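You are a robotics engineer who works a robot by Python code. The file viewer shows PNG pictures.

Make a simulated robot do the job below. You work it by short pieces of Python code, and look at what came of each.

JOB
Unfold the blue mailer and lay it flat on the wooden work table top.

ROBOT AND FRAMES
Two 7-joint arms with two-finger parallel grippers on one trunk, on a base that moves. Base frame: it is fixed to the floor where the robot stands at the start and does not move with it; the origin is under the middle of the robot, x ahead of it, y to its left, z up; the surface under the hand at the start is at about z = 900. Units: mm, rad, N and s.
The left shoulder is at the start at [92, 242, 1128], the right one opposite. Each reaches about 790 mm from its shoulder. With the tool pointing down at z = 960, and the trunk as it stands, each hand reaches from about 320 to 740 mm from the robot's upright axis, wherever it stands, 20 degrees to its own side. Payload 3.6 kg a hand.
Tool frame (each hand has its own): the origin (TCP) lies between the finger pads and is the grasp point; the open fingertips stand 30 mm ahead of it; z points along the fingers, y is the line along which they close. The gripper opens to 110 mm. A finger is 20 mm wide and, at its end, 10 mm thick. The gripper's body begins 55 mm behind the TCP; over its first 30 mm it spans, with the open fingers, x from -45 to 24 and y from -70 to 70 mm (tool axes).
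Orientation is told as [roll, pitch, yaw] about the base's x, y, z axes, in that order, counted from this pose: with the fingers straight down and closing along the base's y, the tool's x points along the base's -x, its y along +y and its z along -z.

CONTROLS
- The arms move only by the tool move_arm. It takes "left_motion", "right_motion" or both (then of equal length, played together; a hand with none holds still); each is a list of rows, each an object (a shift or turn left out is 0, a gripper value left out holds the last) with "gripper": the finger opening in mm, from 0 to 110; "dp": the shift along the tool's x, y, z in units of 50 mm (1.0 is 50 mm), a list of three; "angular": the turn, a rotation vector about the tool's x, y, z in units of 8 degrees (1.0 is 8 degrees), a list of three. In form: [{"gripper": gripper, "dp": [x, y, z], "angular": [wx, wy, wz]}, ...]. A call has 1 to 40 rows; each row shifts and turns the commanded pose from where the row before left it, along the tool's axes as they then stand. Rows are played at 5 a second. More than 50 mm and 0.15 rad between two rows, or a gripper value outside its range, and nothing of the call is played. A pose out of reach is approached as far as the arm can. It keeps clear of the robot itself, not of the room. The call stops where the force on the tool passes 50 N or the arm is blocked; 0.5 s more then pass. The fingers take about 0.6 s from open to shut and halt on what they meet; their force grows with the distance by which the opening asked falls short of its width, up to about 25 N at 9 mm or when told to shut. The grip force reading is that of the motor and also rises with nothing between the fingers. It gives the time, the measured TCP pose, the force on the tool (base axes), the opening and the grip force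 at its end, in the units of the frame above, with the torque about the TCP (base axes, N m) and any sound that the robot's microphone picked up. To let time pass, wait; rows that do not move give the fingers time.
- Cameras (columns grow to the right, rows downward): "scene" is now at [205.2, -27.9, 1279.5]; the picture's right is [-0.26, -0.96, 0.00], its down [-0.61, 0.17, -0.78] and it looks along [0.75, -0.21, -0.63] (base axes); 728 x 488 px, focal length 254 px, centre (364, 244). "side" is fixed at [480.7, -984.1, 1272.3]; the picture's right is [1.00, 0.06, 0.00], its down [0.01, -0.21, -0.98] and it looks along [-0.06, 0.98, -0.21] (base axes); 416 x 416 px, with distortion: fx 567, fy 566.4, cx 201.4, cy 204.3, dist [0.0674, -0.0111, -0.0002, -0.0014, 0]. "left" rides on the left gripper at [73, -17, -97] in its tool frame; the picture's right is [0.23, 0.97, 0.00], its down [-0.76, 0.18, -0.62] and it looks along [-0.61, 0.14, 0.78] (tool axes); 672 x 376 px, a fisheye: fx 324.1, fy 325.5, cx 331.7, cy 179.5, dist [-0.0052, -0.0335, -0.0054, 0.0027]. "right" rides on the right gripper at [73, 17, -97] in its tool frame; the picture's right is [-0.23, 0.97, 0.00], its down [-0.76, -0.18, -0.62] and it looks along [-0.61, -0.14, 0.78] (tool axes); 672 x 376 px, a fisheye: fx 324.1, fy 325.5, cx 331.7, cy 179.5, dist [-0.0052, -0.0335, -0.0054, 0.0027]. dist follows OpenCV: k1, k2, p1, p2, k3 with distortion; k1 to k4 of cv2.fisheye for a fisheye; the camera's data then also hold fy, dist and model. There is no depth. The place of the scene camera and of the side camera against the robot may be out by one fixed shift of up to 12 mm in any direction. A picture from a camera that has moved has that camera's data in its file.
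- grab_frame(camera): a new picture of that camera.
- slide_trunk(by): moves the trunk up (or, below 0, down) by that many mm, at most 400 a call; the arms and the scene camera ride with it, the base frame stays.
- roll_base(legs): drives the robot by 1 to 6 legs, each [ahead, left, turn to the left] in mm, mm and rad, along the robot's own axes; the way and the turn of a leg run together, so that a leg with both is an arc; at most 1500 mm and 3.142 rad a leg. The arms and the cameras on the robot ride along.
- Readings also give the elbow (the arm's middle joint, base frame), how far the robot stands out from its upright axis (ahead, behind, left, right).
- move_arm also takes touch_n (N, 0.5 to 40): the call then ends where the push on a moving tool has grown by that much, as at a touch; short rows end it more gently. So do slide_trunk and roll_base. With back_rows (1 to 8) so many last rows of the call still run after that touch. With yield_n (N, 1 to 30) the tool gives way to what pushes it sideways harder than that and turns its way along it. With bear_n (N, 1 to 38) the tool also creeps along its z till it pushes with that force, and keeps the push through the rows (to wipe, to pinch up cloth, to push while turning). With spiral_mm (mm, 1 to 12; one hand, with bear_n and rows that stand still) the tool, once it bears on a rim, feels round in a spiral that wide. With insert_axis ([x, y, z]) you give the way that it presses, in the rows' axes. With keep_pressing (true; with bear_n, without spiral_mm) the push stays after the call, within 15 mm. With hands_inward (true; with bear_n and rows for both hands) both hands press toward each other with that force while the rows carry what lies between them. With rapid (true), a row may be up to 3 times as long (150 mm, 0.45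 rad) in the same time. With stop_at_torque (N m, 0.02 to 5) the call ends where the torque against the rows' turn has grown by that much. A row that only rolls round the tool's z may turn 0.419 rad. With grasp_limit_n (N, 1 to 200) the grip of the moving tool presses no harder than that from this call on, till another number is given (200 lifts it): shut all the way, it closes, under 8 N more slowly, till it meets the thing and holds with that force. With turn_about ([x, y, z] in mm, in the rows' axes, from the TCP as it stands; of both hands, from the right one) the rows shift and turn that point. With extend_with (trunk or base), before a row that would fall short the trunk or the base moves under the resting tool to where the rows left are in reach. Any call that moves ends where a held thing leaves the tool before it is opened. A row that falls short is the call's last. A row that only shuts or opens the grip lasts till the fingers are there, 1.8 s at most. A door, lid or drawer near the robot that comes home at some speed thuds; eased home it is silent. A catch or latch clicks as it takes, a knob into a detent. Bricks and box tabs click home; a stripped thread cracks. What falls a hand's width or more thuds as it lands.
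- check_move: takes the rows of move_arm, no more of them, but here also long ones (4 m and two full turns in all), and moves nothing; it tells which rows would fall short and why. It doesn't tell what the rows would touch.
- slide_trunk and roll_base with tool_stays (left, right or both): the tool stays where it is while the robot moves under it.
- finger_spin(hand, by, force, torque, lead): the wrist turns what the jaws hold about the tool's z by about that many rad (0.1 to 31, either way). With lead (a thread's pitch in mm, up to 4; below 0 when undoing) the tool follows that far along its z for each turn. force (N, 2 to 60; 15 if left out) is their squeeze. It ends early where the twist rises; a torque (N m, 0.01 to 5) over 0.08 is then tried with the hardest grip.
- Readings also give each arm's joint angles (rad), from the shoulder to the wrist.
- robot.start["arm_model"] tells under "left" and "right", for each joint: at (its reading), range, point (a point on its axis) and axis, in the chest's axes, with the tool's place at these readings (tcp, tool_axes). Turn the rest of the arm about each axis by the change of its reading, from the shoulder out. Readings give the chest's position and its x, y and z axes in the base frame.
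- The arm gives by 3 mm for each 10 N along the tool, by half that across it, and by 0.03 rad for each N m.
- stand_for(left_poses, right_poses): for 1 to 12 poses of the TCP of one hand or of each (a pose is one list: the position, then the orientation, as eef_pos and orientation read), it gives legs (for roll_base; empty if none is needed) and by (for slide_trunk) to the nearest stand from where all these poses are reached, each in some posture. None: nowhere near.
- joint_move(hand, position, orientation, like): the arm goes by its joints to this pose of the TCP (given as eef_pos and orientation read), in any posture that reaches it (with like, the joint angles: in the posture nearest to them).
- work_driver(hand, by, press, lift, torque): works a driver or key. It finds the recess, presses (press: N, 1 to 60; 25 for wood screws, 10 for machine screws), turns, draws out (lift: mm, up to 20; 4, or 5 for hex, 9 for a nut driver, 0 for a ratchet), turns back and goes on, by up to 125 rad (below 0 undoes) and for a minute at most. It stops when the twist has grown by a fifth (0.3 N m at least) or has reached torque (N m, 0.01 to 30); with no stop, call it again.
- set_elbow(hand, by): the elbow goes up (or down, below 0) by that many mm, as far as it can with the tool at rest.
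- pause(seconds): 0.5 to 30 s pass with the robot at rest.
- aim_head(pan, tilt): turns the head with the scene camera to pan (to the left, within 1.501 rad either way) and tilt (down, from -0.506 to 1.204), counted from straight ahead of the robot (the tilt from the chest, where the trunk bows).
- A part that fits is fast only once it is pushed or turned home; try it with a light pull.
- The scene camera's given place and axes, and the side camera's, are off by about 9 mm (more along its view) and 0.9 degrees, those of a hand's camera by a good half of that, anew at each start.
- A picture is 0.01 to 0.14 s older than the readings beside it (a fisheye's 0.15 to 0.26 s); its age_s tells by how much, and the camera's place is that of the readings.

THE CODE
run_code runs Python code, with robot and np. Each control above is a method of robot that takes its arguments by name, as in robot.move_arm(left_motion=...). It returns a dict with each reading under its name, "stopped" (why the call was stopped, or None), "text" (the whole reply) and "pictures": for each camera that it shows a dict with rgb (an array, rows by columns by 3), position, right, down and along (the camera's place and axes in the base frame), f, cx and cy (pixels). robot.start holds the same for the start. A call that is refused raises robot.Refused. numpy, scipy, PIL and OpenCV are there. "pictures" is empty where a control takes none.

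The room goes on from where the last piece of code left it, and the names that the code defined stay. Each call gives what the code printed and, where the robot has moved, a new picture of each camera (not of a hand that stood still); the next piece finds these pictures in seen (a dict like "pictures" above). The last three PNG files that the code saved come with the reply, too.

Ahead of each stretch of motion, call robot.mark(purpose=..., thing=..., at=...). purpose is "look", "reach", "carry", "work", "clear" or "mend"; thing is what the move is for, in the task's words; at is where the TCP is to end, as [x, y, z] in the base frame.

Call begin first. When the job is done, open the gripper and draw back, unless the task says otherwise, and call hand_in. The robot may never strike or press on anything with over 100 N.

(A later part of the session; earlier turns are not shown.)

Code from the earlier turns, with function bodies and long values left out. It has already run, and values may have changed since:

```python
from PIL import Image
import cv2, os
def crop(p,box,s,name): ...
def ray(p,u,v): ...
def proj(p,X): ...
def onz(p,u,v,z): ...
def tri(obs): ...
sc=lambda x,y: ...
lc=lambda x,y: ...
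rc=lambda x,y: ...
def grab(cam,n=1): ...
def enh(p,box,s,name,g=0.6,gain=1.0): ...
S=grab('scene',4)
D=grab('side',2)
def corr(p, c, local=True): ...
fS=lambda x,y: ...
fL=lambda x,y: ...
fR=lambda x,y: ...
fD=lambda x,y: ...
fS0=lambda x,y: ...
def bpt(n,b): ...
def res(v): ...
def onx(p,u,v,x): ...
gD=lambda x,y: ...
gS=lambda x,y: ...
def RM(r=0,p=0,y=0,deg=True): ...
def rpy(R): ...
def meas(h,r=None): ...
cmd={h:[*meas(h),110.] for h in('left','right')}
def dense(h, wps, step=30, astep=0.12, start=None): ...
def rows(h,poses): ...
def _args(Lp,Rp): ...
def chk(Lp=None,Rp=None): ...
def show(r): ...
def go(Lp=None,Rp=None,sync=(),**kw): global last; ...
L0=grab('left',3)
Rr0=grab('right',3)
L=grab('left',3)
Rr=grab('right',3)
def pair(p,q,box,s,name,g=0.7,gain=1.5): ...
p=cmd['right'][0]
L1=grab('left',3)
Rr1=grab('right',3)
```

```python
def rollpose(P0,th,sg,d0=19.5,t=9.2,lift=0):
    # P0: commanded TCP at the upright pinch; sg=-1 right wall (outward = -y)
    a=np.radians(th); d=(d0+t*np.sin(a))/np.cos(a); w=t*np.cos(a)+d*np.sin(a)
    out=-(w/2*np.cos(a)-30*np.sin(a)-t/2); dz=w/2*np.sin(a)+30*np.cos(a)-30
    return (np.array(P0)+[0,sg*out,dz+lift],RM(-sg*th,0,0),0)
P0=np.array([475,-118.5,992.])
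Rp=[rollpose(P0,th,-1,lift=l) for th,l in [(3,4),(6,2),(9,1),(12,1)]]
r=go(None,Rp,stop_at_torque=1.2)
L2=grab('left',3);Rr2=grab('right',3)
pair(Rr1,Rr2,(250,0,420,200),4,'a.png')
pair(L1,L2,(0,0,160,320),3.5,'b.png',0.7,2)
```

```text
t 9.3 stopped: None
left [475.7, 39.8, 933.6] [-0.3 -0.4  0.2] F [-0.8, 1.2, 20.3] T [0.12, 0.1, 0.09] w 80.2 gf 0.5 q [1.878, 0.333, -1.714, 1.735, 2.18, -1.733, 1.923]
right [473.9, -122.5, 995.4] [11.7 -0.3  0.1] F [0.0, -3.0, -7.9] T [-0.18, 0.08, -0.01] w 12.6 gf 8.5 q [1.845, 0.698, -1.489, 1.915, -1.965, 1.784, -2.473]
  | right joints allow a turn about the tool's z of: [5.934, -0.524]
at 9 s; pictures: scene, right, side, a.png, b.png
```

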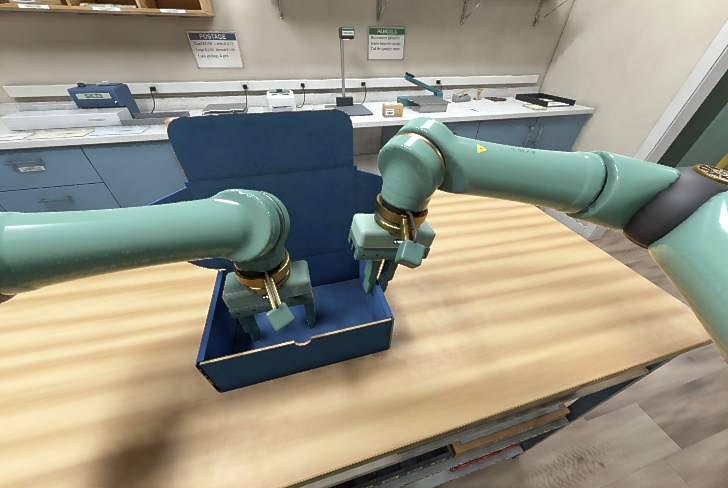

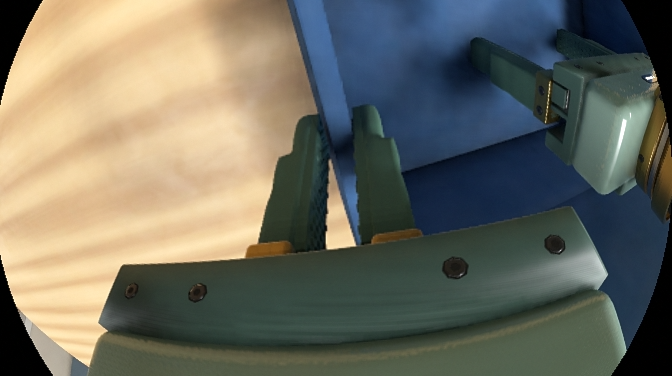

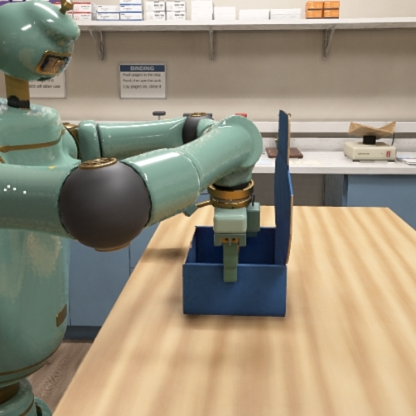

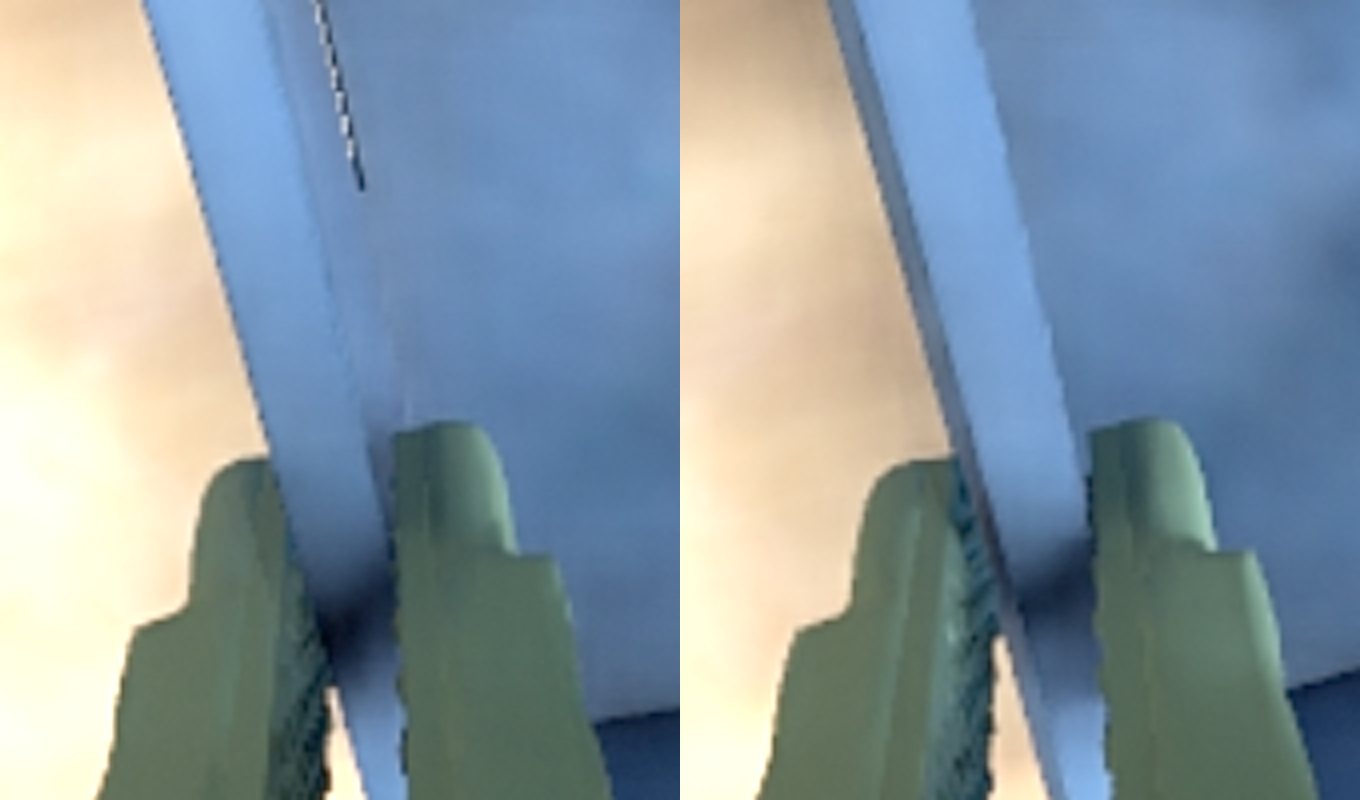

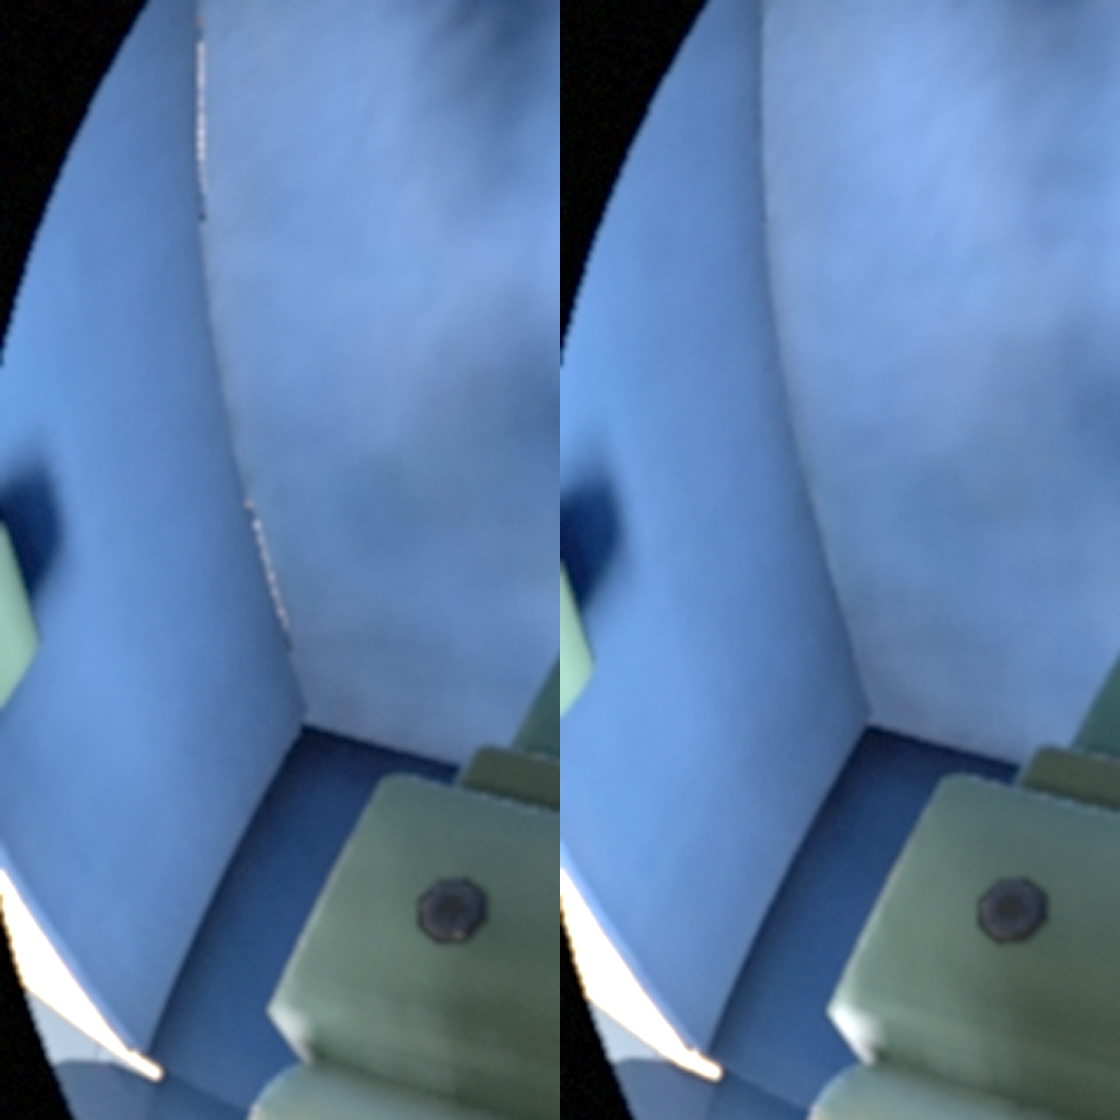

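```python
pair(L0,L2,(0,240,70,325),10,'a.png',0.8,1.3)
D2=grab('side',3);S2=grab('scene',3)
pair(D,D2,(175,250,295,325),6,'b.png',0.7,1.3)
pair(S,S2,(350,240,410,360),9,'c.png',0.7,1.3)
```

```text
at 9 s; pictures: a.png, b.png, c.png
```

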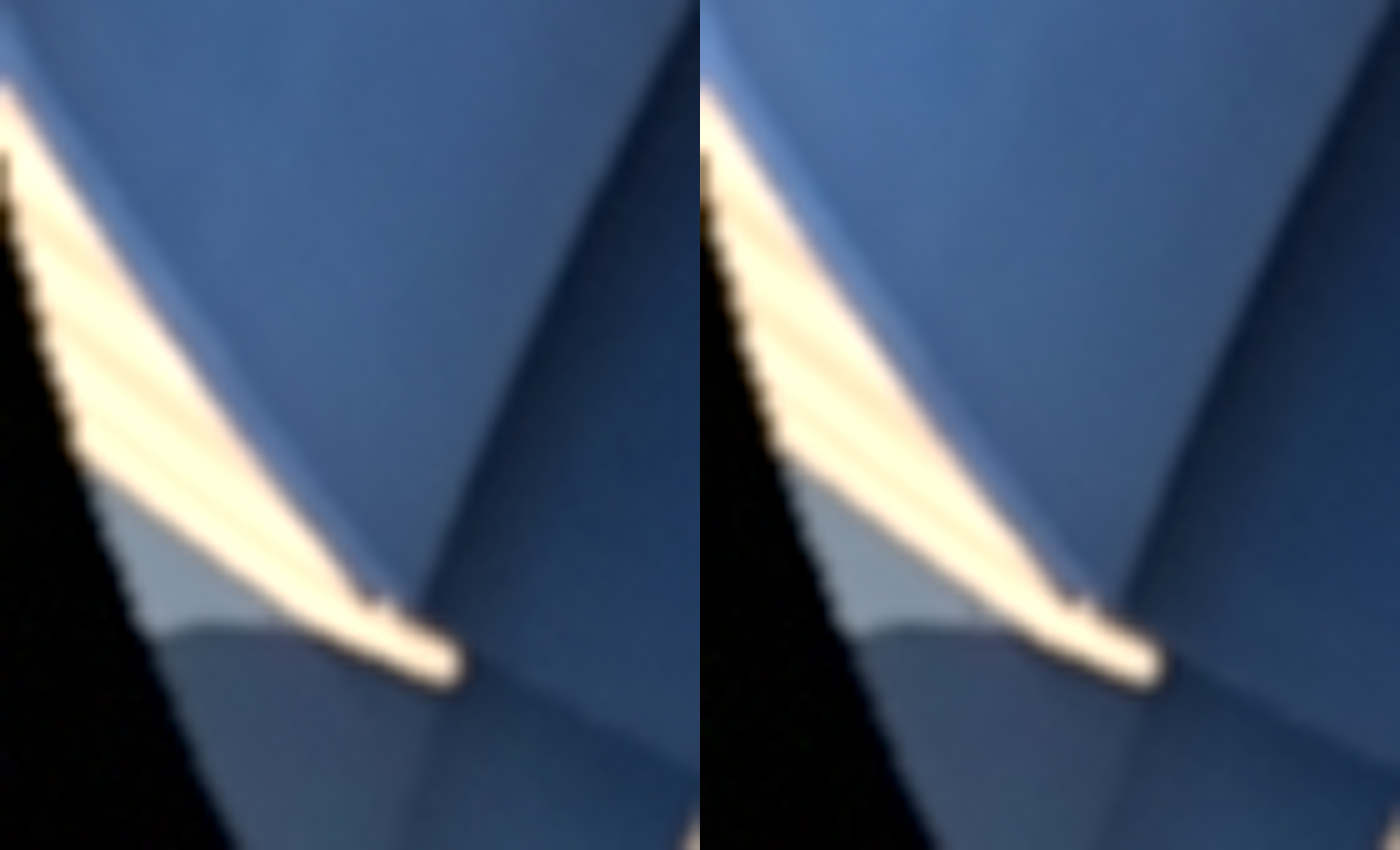

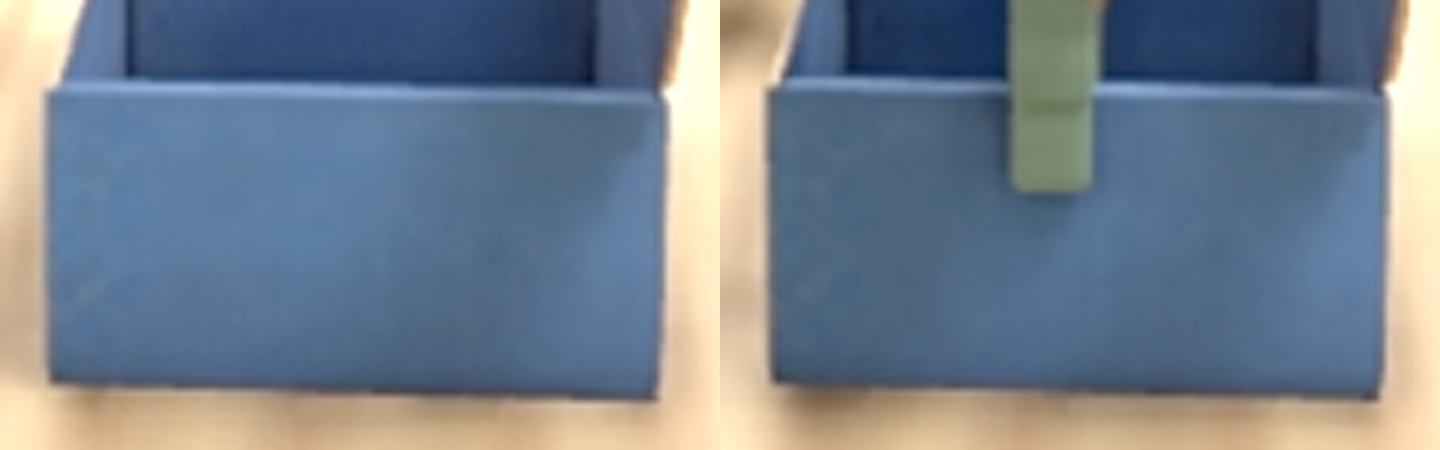

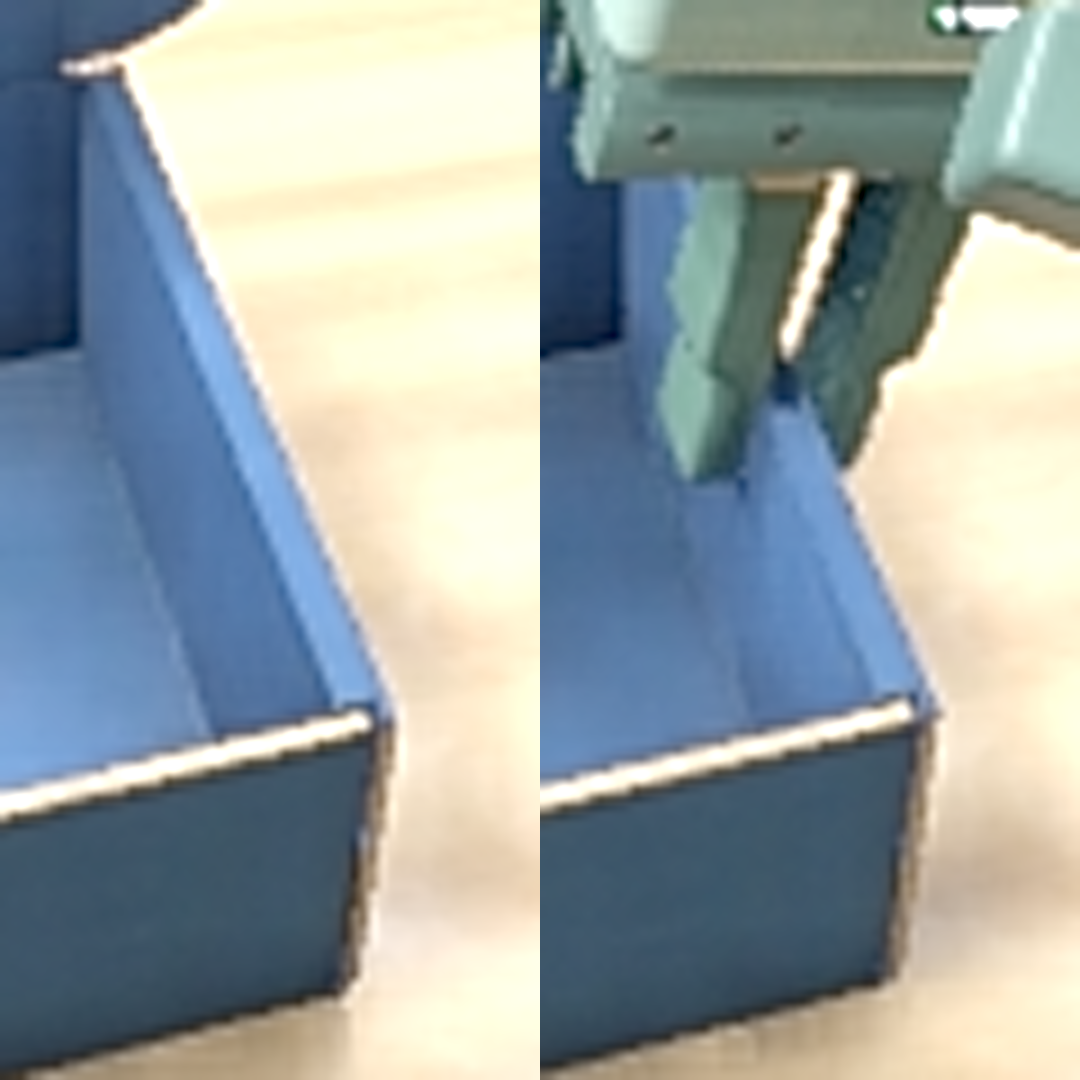

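```python
Rp=[rollpose(P0,12,-1,lift=1)]*2+[rollpose(P0+[0,-dy,0],th,-1,lift=1) for th,dy in [(15,.5),(18,1),(21,1.3),(24,1.5)]]
r=go(None,Rp,stop_at_torque=1.5,grasp_limit_n=24)
L3=grab('left',3);Rr3=grab('right',3)
pair(Rr2,Rr3,(250,0,420,200),4,'a.png')
pair(L2,L3,(0,0,160,320),3.5,'b.png',0.7,2)
```

```text
t 10.9 stopped: None
left [475.8, 39.8, 933.5] [-0.2 -0.4  0.2] F [1.0, -1.7, 19.8] T [0.2, 0.06, 0.13] w 80.2 gf 0.4 q [1.878, 0.332, -1.716, 1.733, 2.18, -1.735, 1.927]
right [474.9, -128.4, 994.6] [23.3 -0.2  0.1] F [-0.3, 1.7, -9.7] T [-0.56, -0.02, -0.02] w 15.5 gf 25.1 q [1.724, 0.81, -1.377, 1.946, -1.862, 1.628, -2.499]
  | right joints allow a turn about the tool's z of: [6.109, -0.524]
at 11 s; pictures: scene, right, side, a.png, b.png
```

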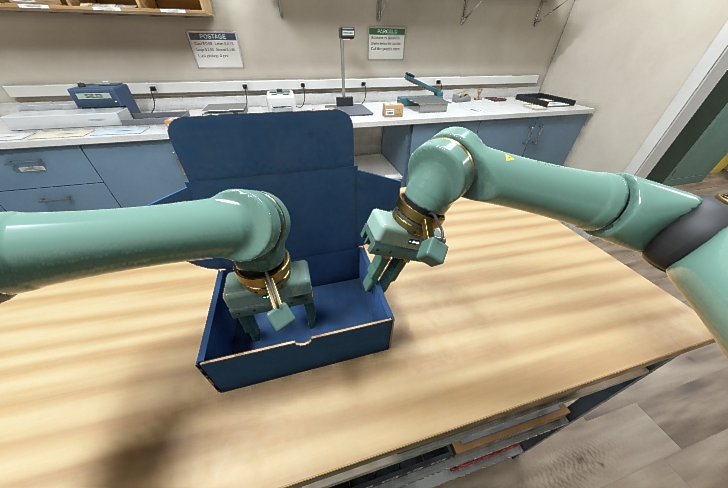

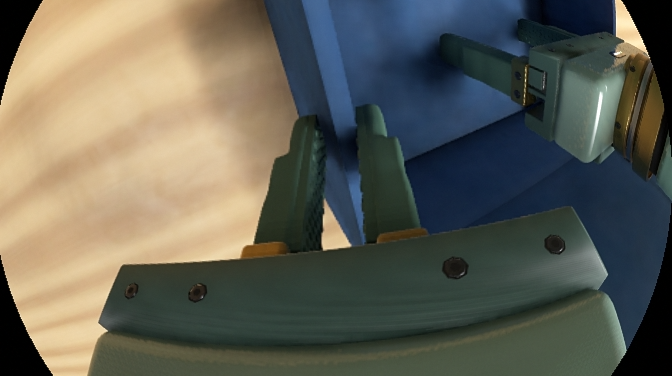

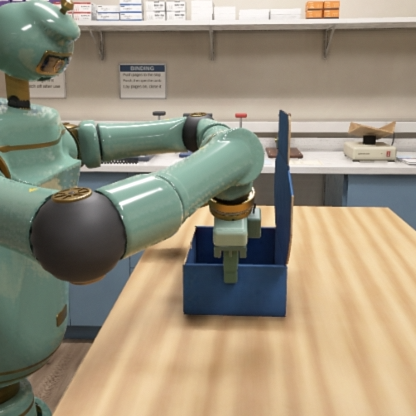

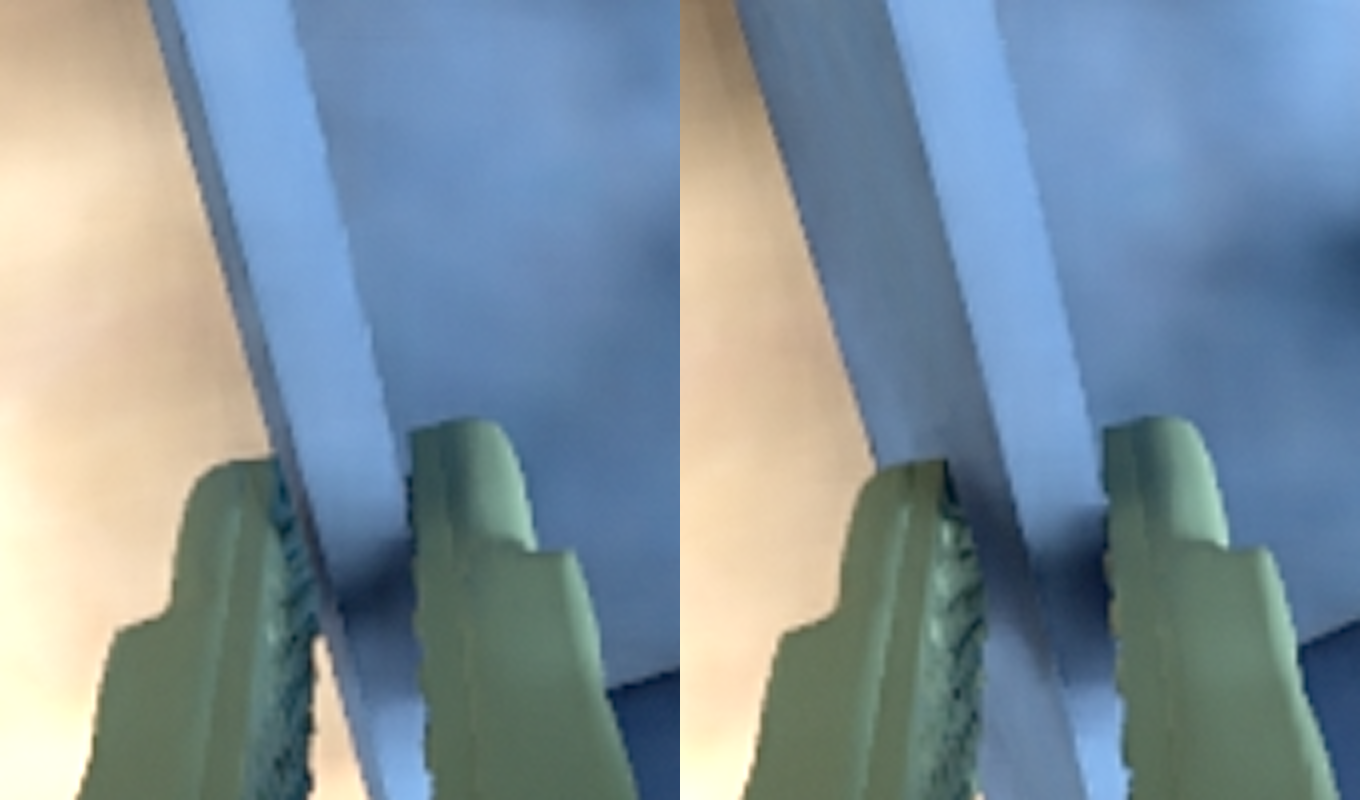

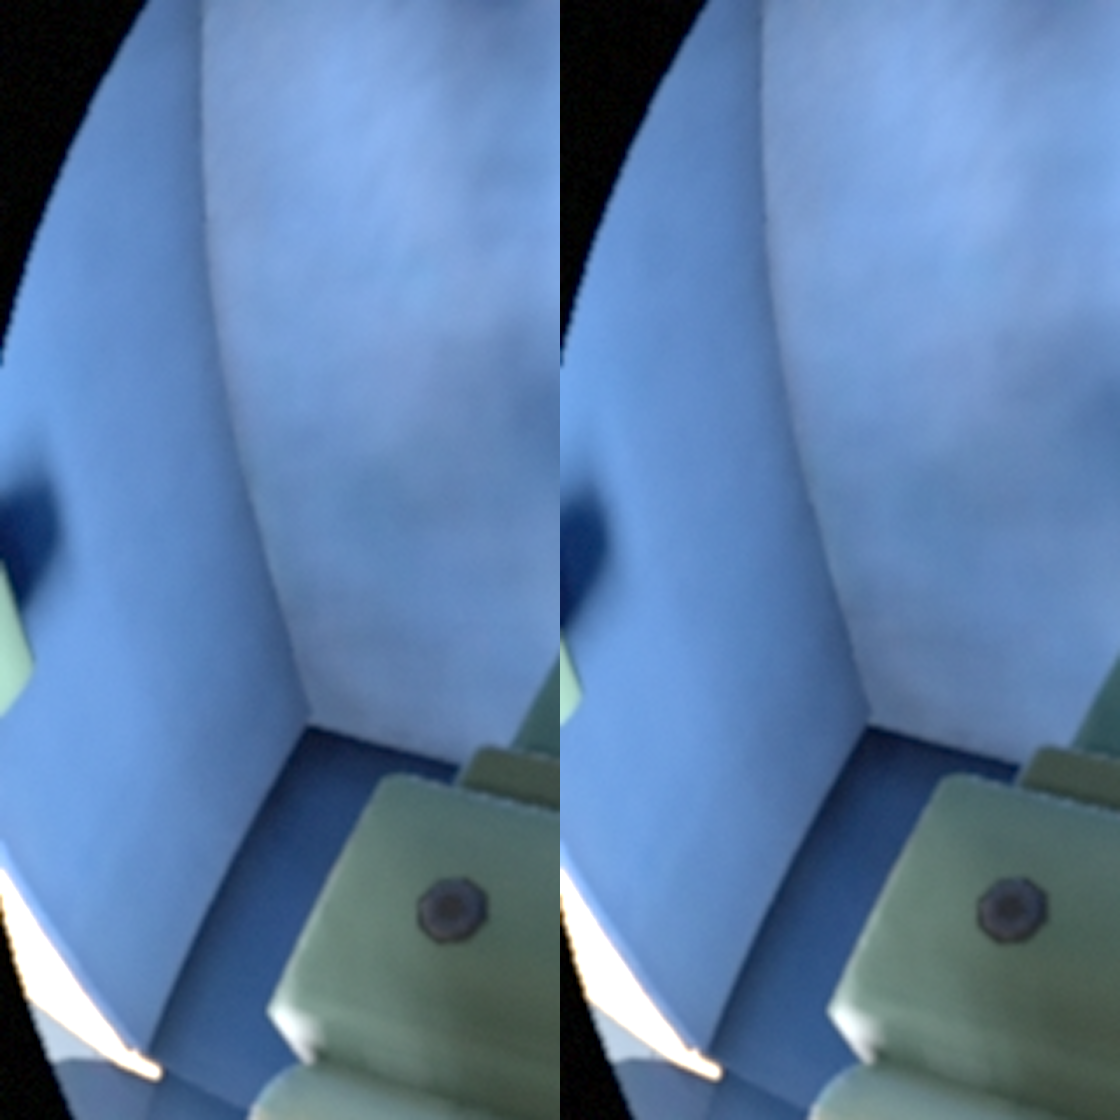

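```python
def wallpose(Bp,ph,sg,s=10,t=9.2,g=0,x=None):
    # Bp: outer top edge (commanded frame); ph>0 leans inward, ph<0 outward; sg=-1 right wall
    a=np.radians(abs(ph)); d=(s+t*np.sin(a))/np.cos(a); w=t*np.cos(a)+d*np.sin(a)
    a=np.radians(ph); u=np.array([np.sin(a),np.cos(a)]); n=np.array([np.cos(a),-np.sin(a)])  # (inward, up)
    q=w/2*n+(30-s)*u if ph>=0 else np.array([0,-s])+w/2*n+30*u
    return (np.array(Bp,float)+[0,-sg*q[0],q[1]],RM(sg*ph,0,0),g)
Bp=np.array([475,-123.2,980.])
for phm in (18,24,30):
    Rp=[wallpose(Bp,ph,-1,s=12,g=30) for ph in np.linspace(-20,phm,9)]
    print(phm,Rp[-1][0]); chk(None,Rp)
```

```text
18 [ 475.  -111.2  995. ]
every row is in reach
24 [ 475.  -108.8  993.3]
every row is in reach
30 [ 475.  -106.6  991.2]
right hand would fall short: row 9 (row 9: the arm would meet the other arm; short by 3.0 mm and 0.087 rad; the last pose is in reach with the trunk moved by -50.0 mm; with extend_with the robot looks for a place from which the rows are in reach)
at 11 s; pictures: scene, side
```

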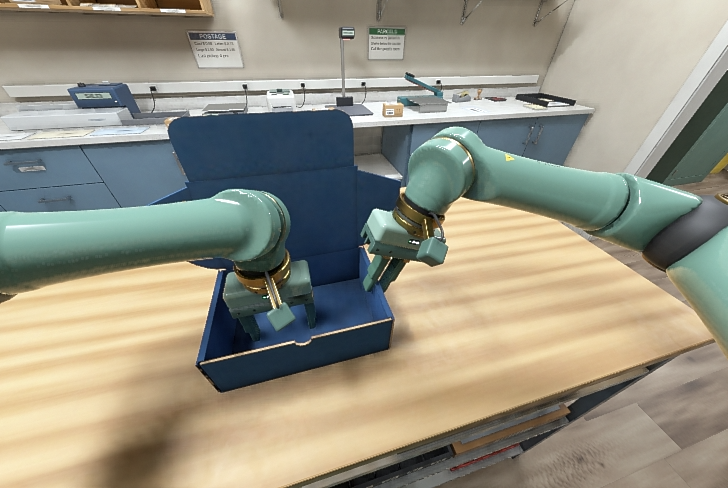

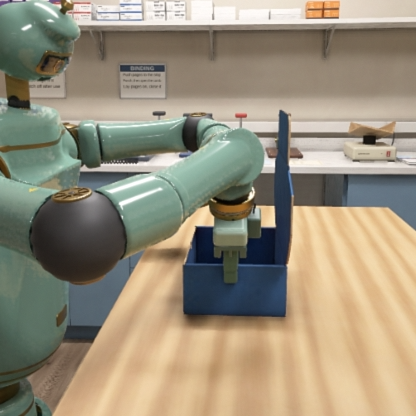

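```python
robot.mark(purpose='mend',thing='right side wall of the blue mailer: new pinch, leaning inward',at=[475,-110,994])
c=cmd['right']
Rp=[(c[0],c[1],30)]+[wallpose(Bp,ph,-1,s=s,g=g) for ph,s,g in zip(np.linspace(-18,22,7),np.linspace(15,11,7),[30,28,26,26,26,26,26])]
r=go(None,Rp); print(cmd['right'][0])
```

```text
t 15.2 stopped: None
left [475.8, 39.7, 933.3] [-0.1 -0.4  0.3] F [1.1, -1.8, 19.7] T [0.21, 0.01, 0.08] w 80.2 gf 0.3 q [1.878, 0.33, -1.716, 1.731, 2.18, -1.735, 1.927]
right [472.9, -108.5, 997.6] [-21.9  -0.2   0.1] F [0.1, 0.2, 0.4] T [0.03, -0.01, 0.02] w 26.1 gf 0.1 q [2.117, 0.3, -1.85, 1.726, -2.101, 2.152, -2.541]
  | right joints allow a turn about the tool's z of: [0.873, -0.524]
[ 475.  -109.4  994.9]
at 15 s; pictures: scene, right, side
```

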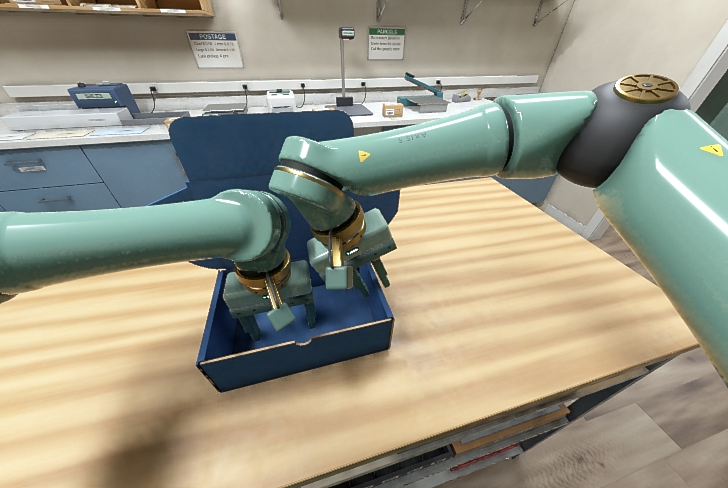

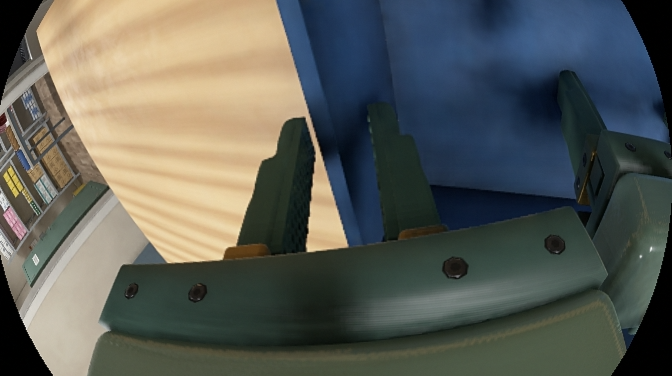

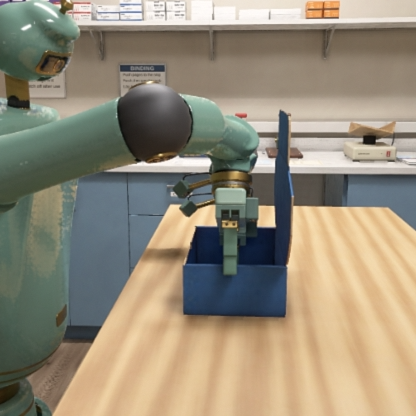

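```python
robot.mark(purpose='work',thing='right inner wall of the blue mailer: draw its tabs out of the slots',at=[475,-117,1002])
Bq=Bp+[0,-0.7,0]
Rp=[wallpose(Bq,22,-1,s=11)]*3+[wallpose(Bq+[0,0,l],ph,-1,s=11) for ph,l in [(19,1),(16,2),(13,2.5),(10,2.5),(7,2.5),(4,2.5)]]
r=go(None,Rp,grasp_limit_n=24)
L4=grab('left',3);Rr4=grab('right',3)
pair(Rr,Rr4,(250,0,420,200),4,'a.png')
pair(L3,L4,(0,0,160,320),3.5,'b.png',0.7,2)
```

```text
t 17.6 stopped: None
left [475.9, 40.0, 933.6] [-0.1 -0.4  0.4] F [0.9, -2.6, 20.2] T [0.17, 0.04, 0.11] w 80.2 gf 0.8 q [1.878, 0.333, -1.714, 1.733, 2.178, -1.733, 1.927]
right [474.1, -116.6, 1001.4] [-3.6 -0.1 -0.1] F [-1.8, 1.8, -6.9] T [0.29, -0.05, 0.05] w 9.1 gf 24.2 q [2.007, 0.532, -1.66, 1.841, -2.028, 1.962, -2.485]
  | right joints allow a turn about the tool's z of: [1.396, -0.524]
at 18 s; pictures: scene, right, side, a.png, b.png
```

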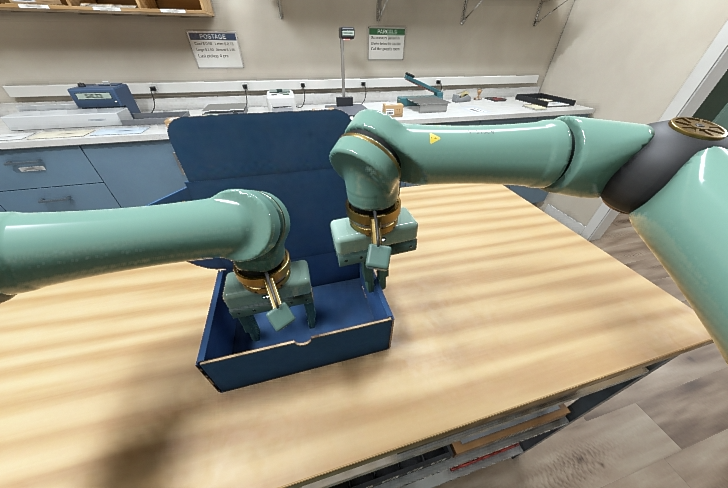

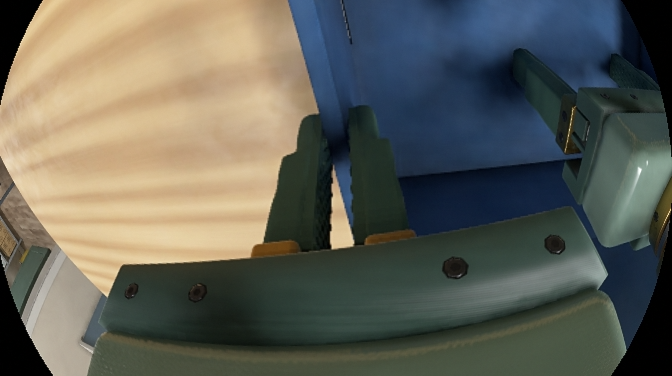

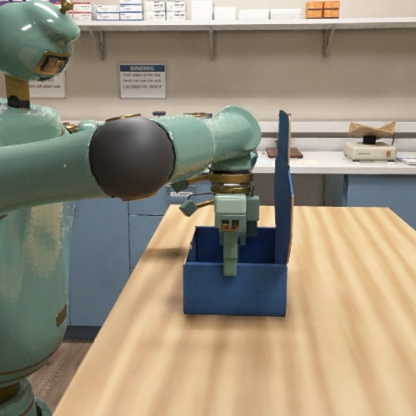

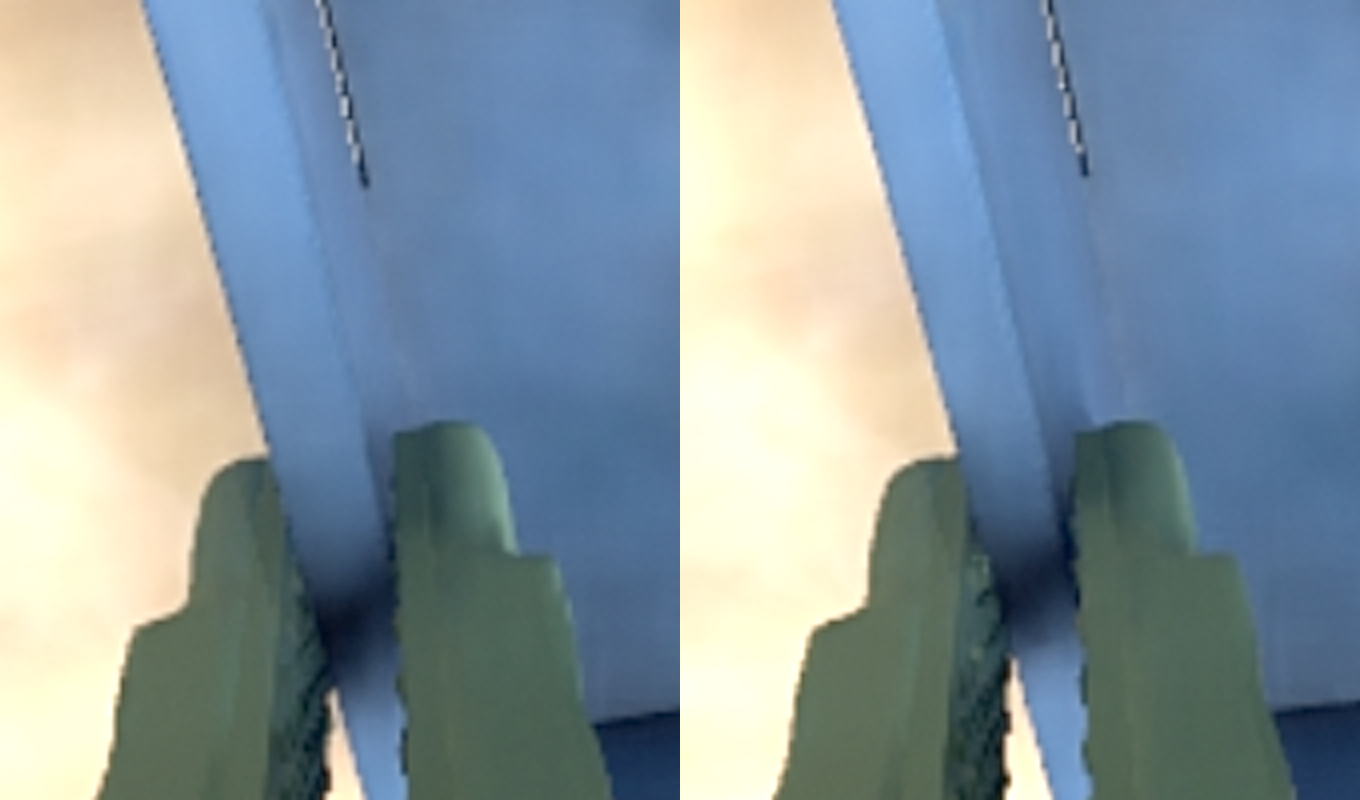

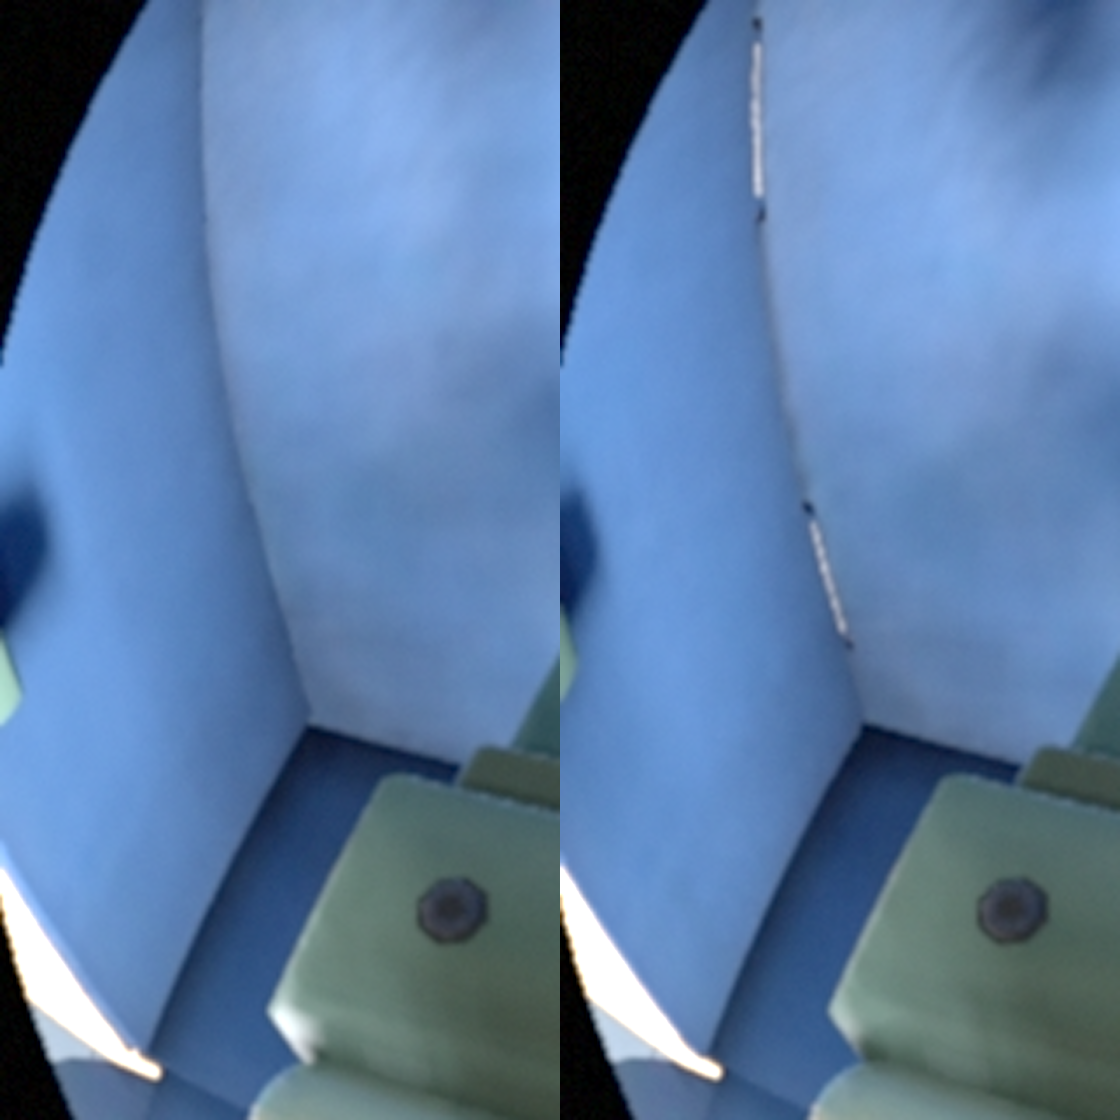

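```python
def multi(ps,box,s,name,g=0.7,gain=1.5):
    out=[]
    for p in ps:
        enh(p,box,s,'t1.png',g,gain); out.append(np.array(Image.open('t1.png')))
    os.remove('t1.png'); Image.fromarray(np.hstack(out)).save(name)
multi([L,L3,L4],(0,255,55,320),9,'a.png',0.8,1.6)
multi([L,L1,L4],(55,130,100,220),11,'b.png',0.8,2.2)
S4=grab('scene',3)
multi([S,S2,S4],(370,300,400,335),16,'c.png',0.7,1.2)
```

```text
at 18 s; pictures: a.png, b.png, c.png
```

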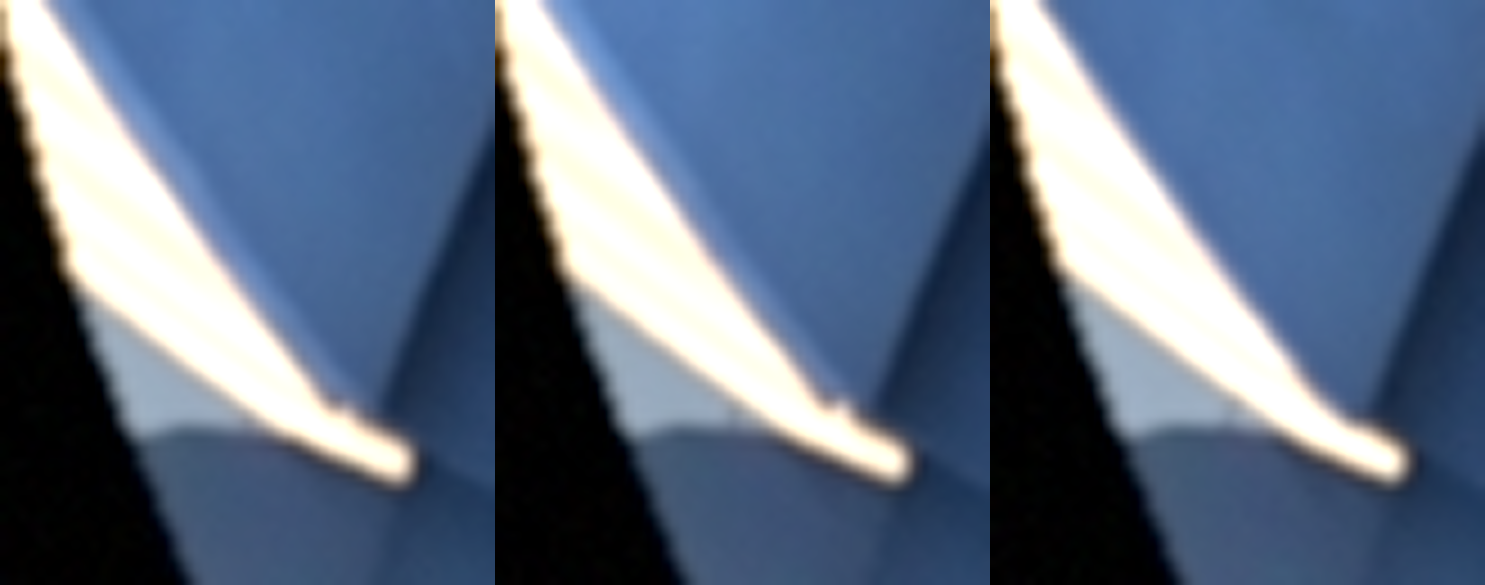

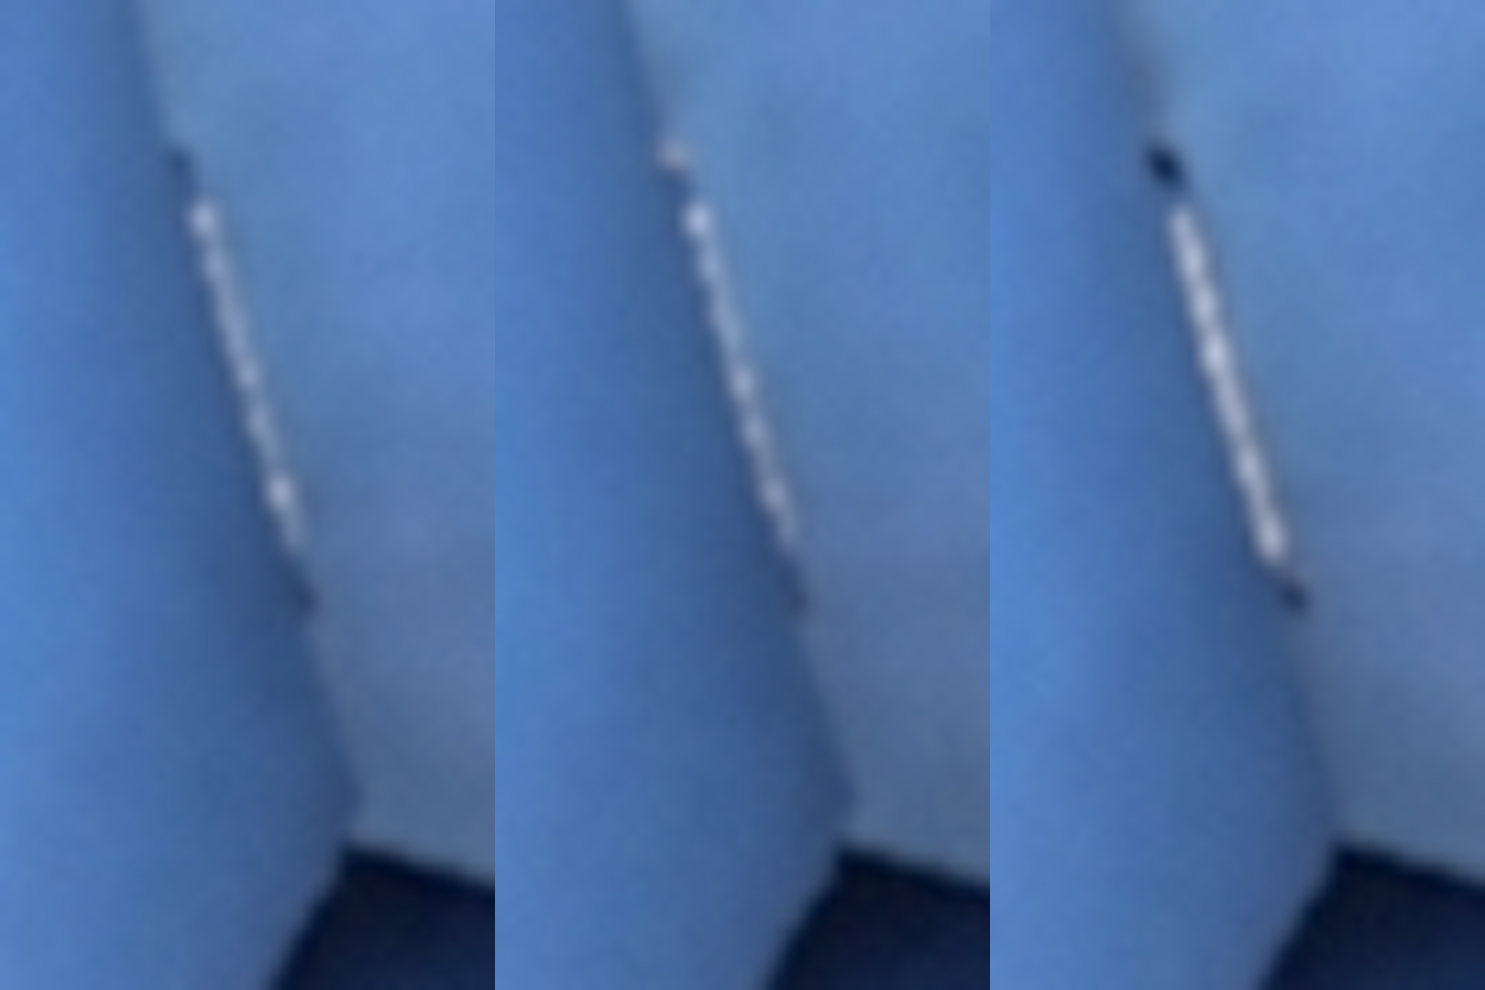

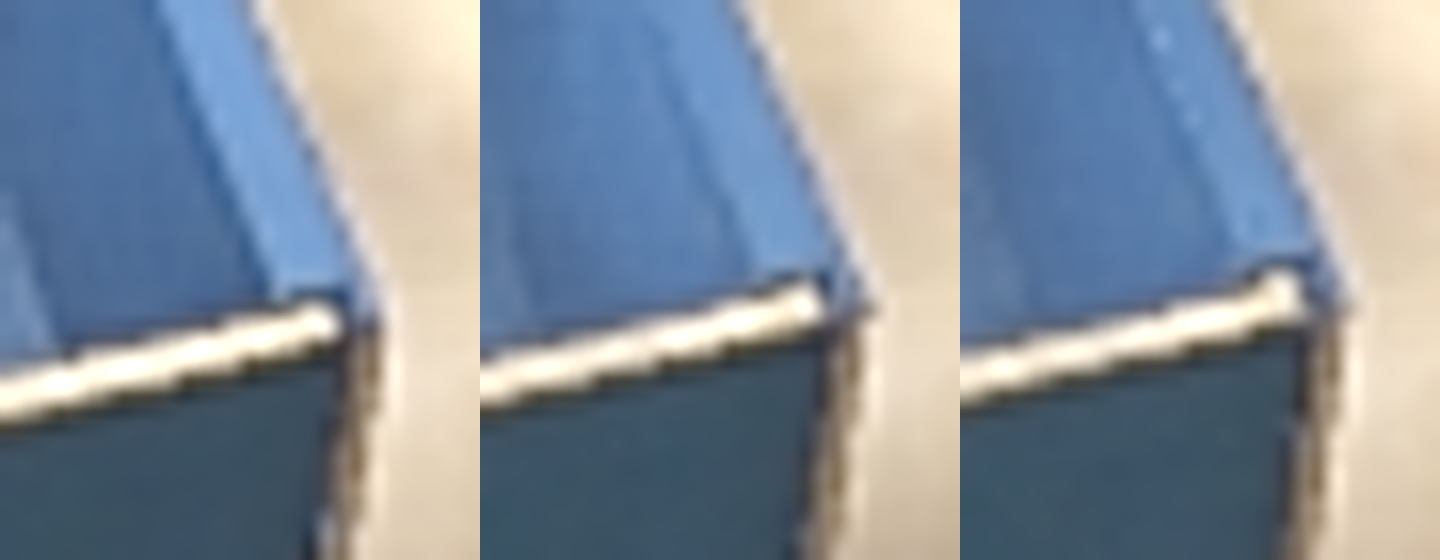

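```python
Rp=[wallpose(Bq+[0,dy,l],ph,-1,s=11) for ph,l,dy in [(1,2.8,0),(-2,3,0),(-5,3.2,-.2),(-8,3.4,-.4),(-11,3.5,-.6)]]
r=go(None,Rp)
L5=grab('left',3);Rr5=grab('right',3)
pair(Rr4,Rr5,(250,0,420,200),4,'a.png')
pair(L4,L5,(0,0,160,320),3.5,'b.png',0.7,2)
```

```text
t 18.9 stopped: None
left [476.1, 39.8, 933.4] [ 0.  -0.4  0.5] F [0.7, -2.8, 19.2] T [0.19, 0.03, 0.16] w 80.2 gf 0.2 q [1.874, 0.33, -1.717, 1.73, 2.176, -1.733, 1.927]
right [474.3, -123.8, 1001.2] [10.3 -0.1  0.1] F [-1.3, 3.6, -9.0] T [-0.35, 0.06, 0.11] w 10.5 gf 25.4 q [1.862, 0.682, -1.494, 1.902, -1.974, 1.822, -2.487]
  | right joints allow a turn about the tool's z of: [5.934, -0.524]
at 19 s; pictures: scene, right, side, a.png, b.png
```

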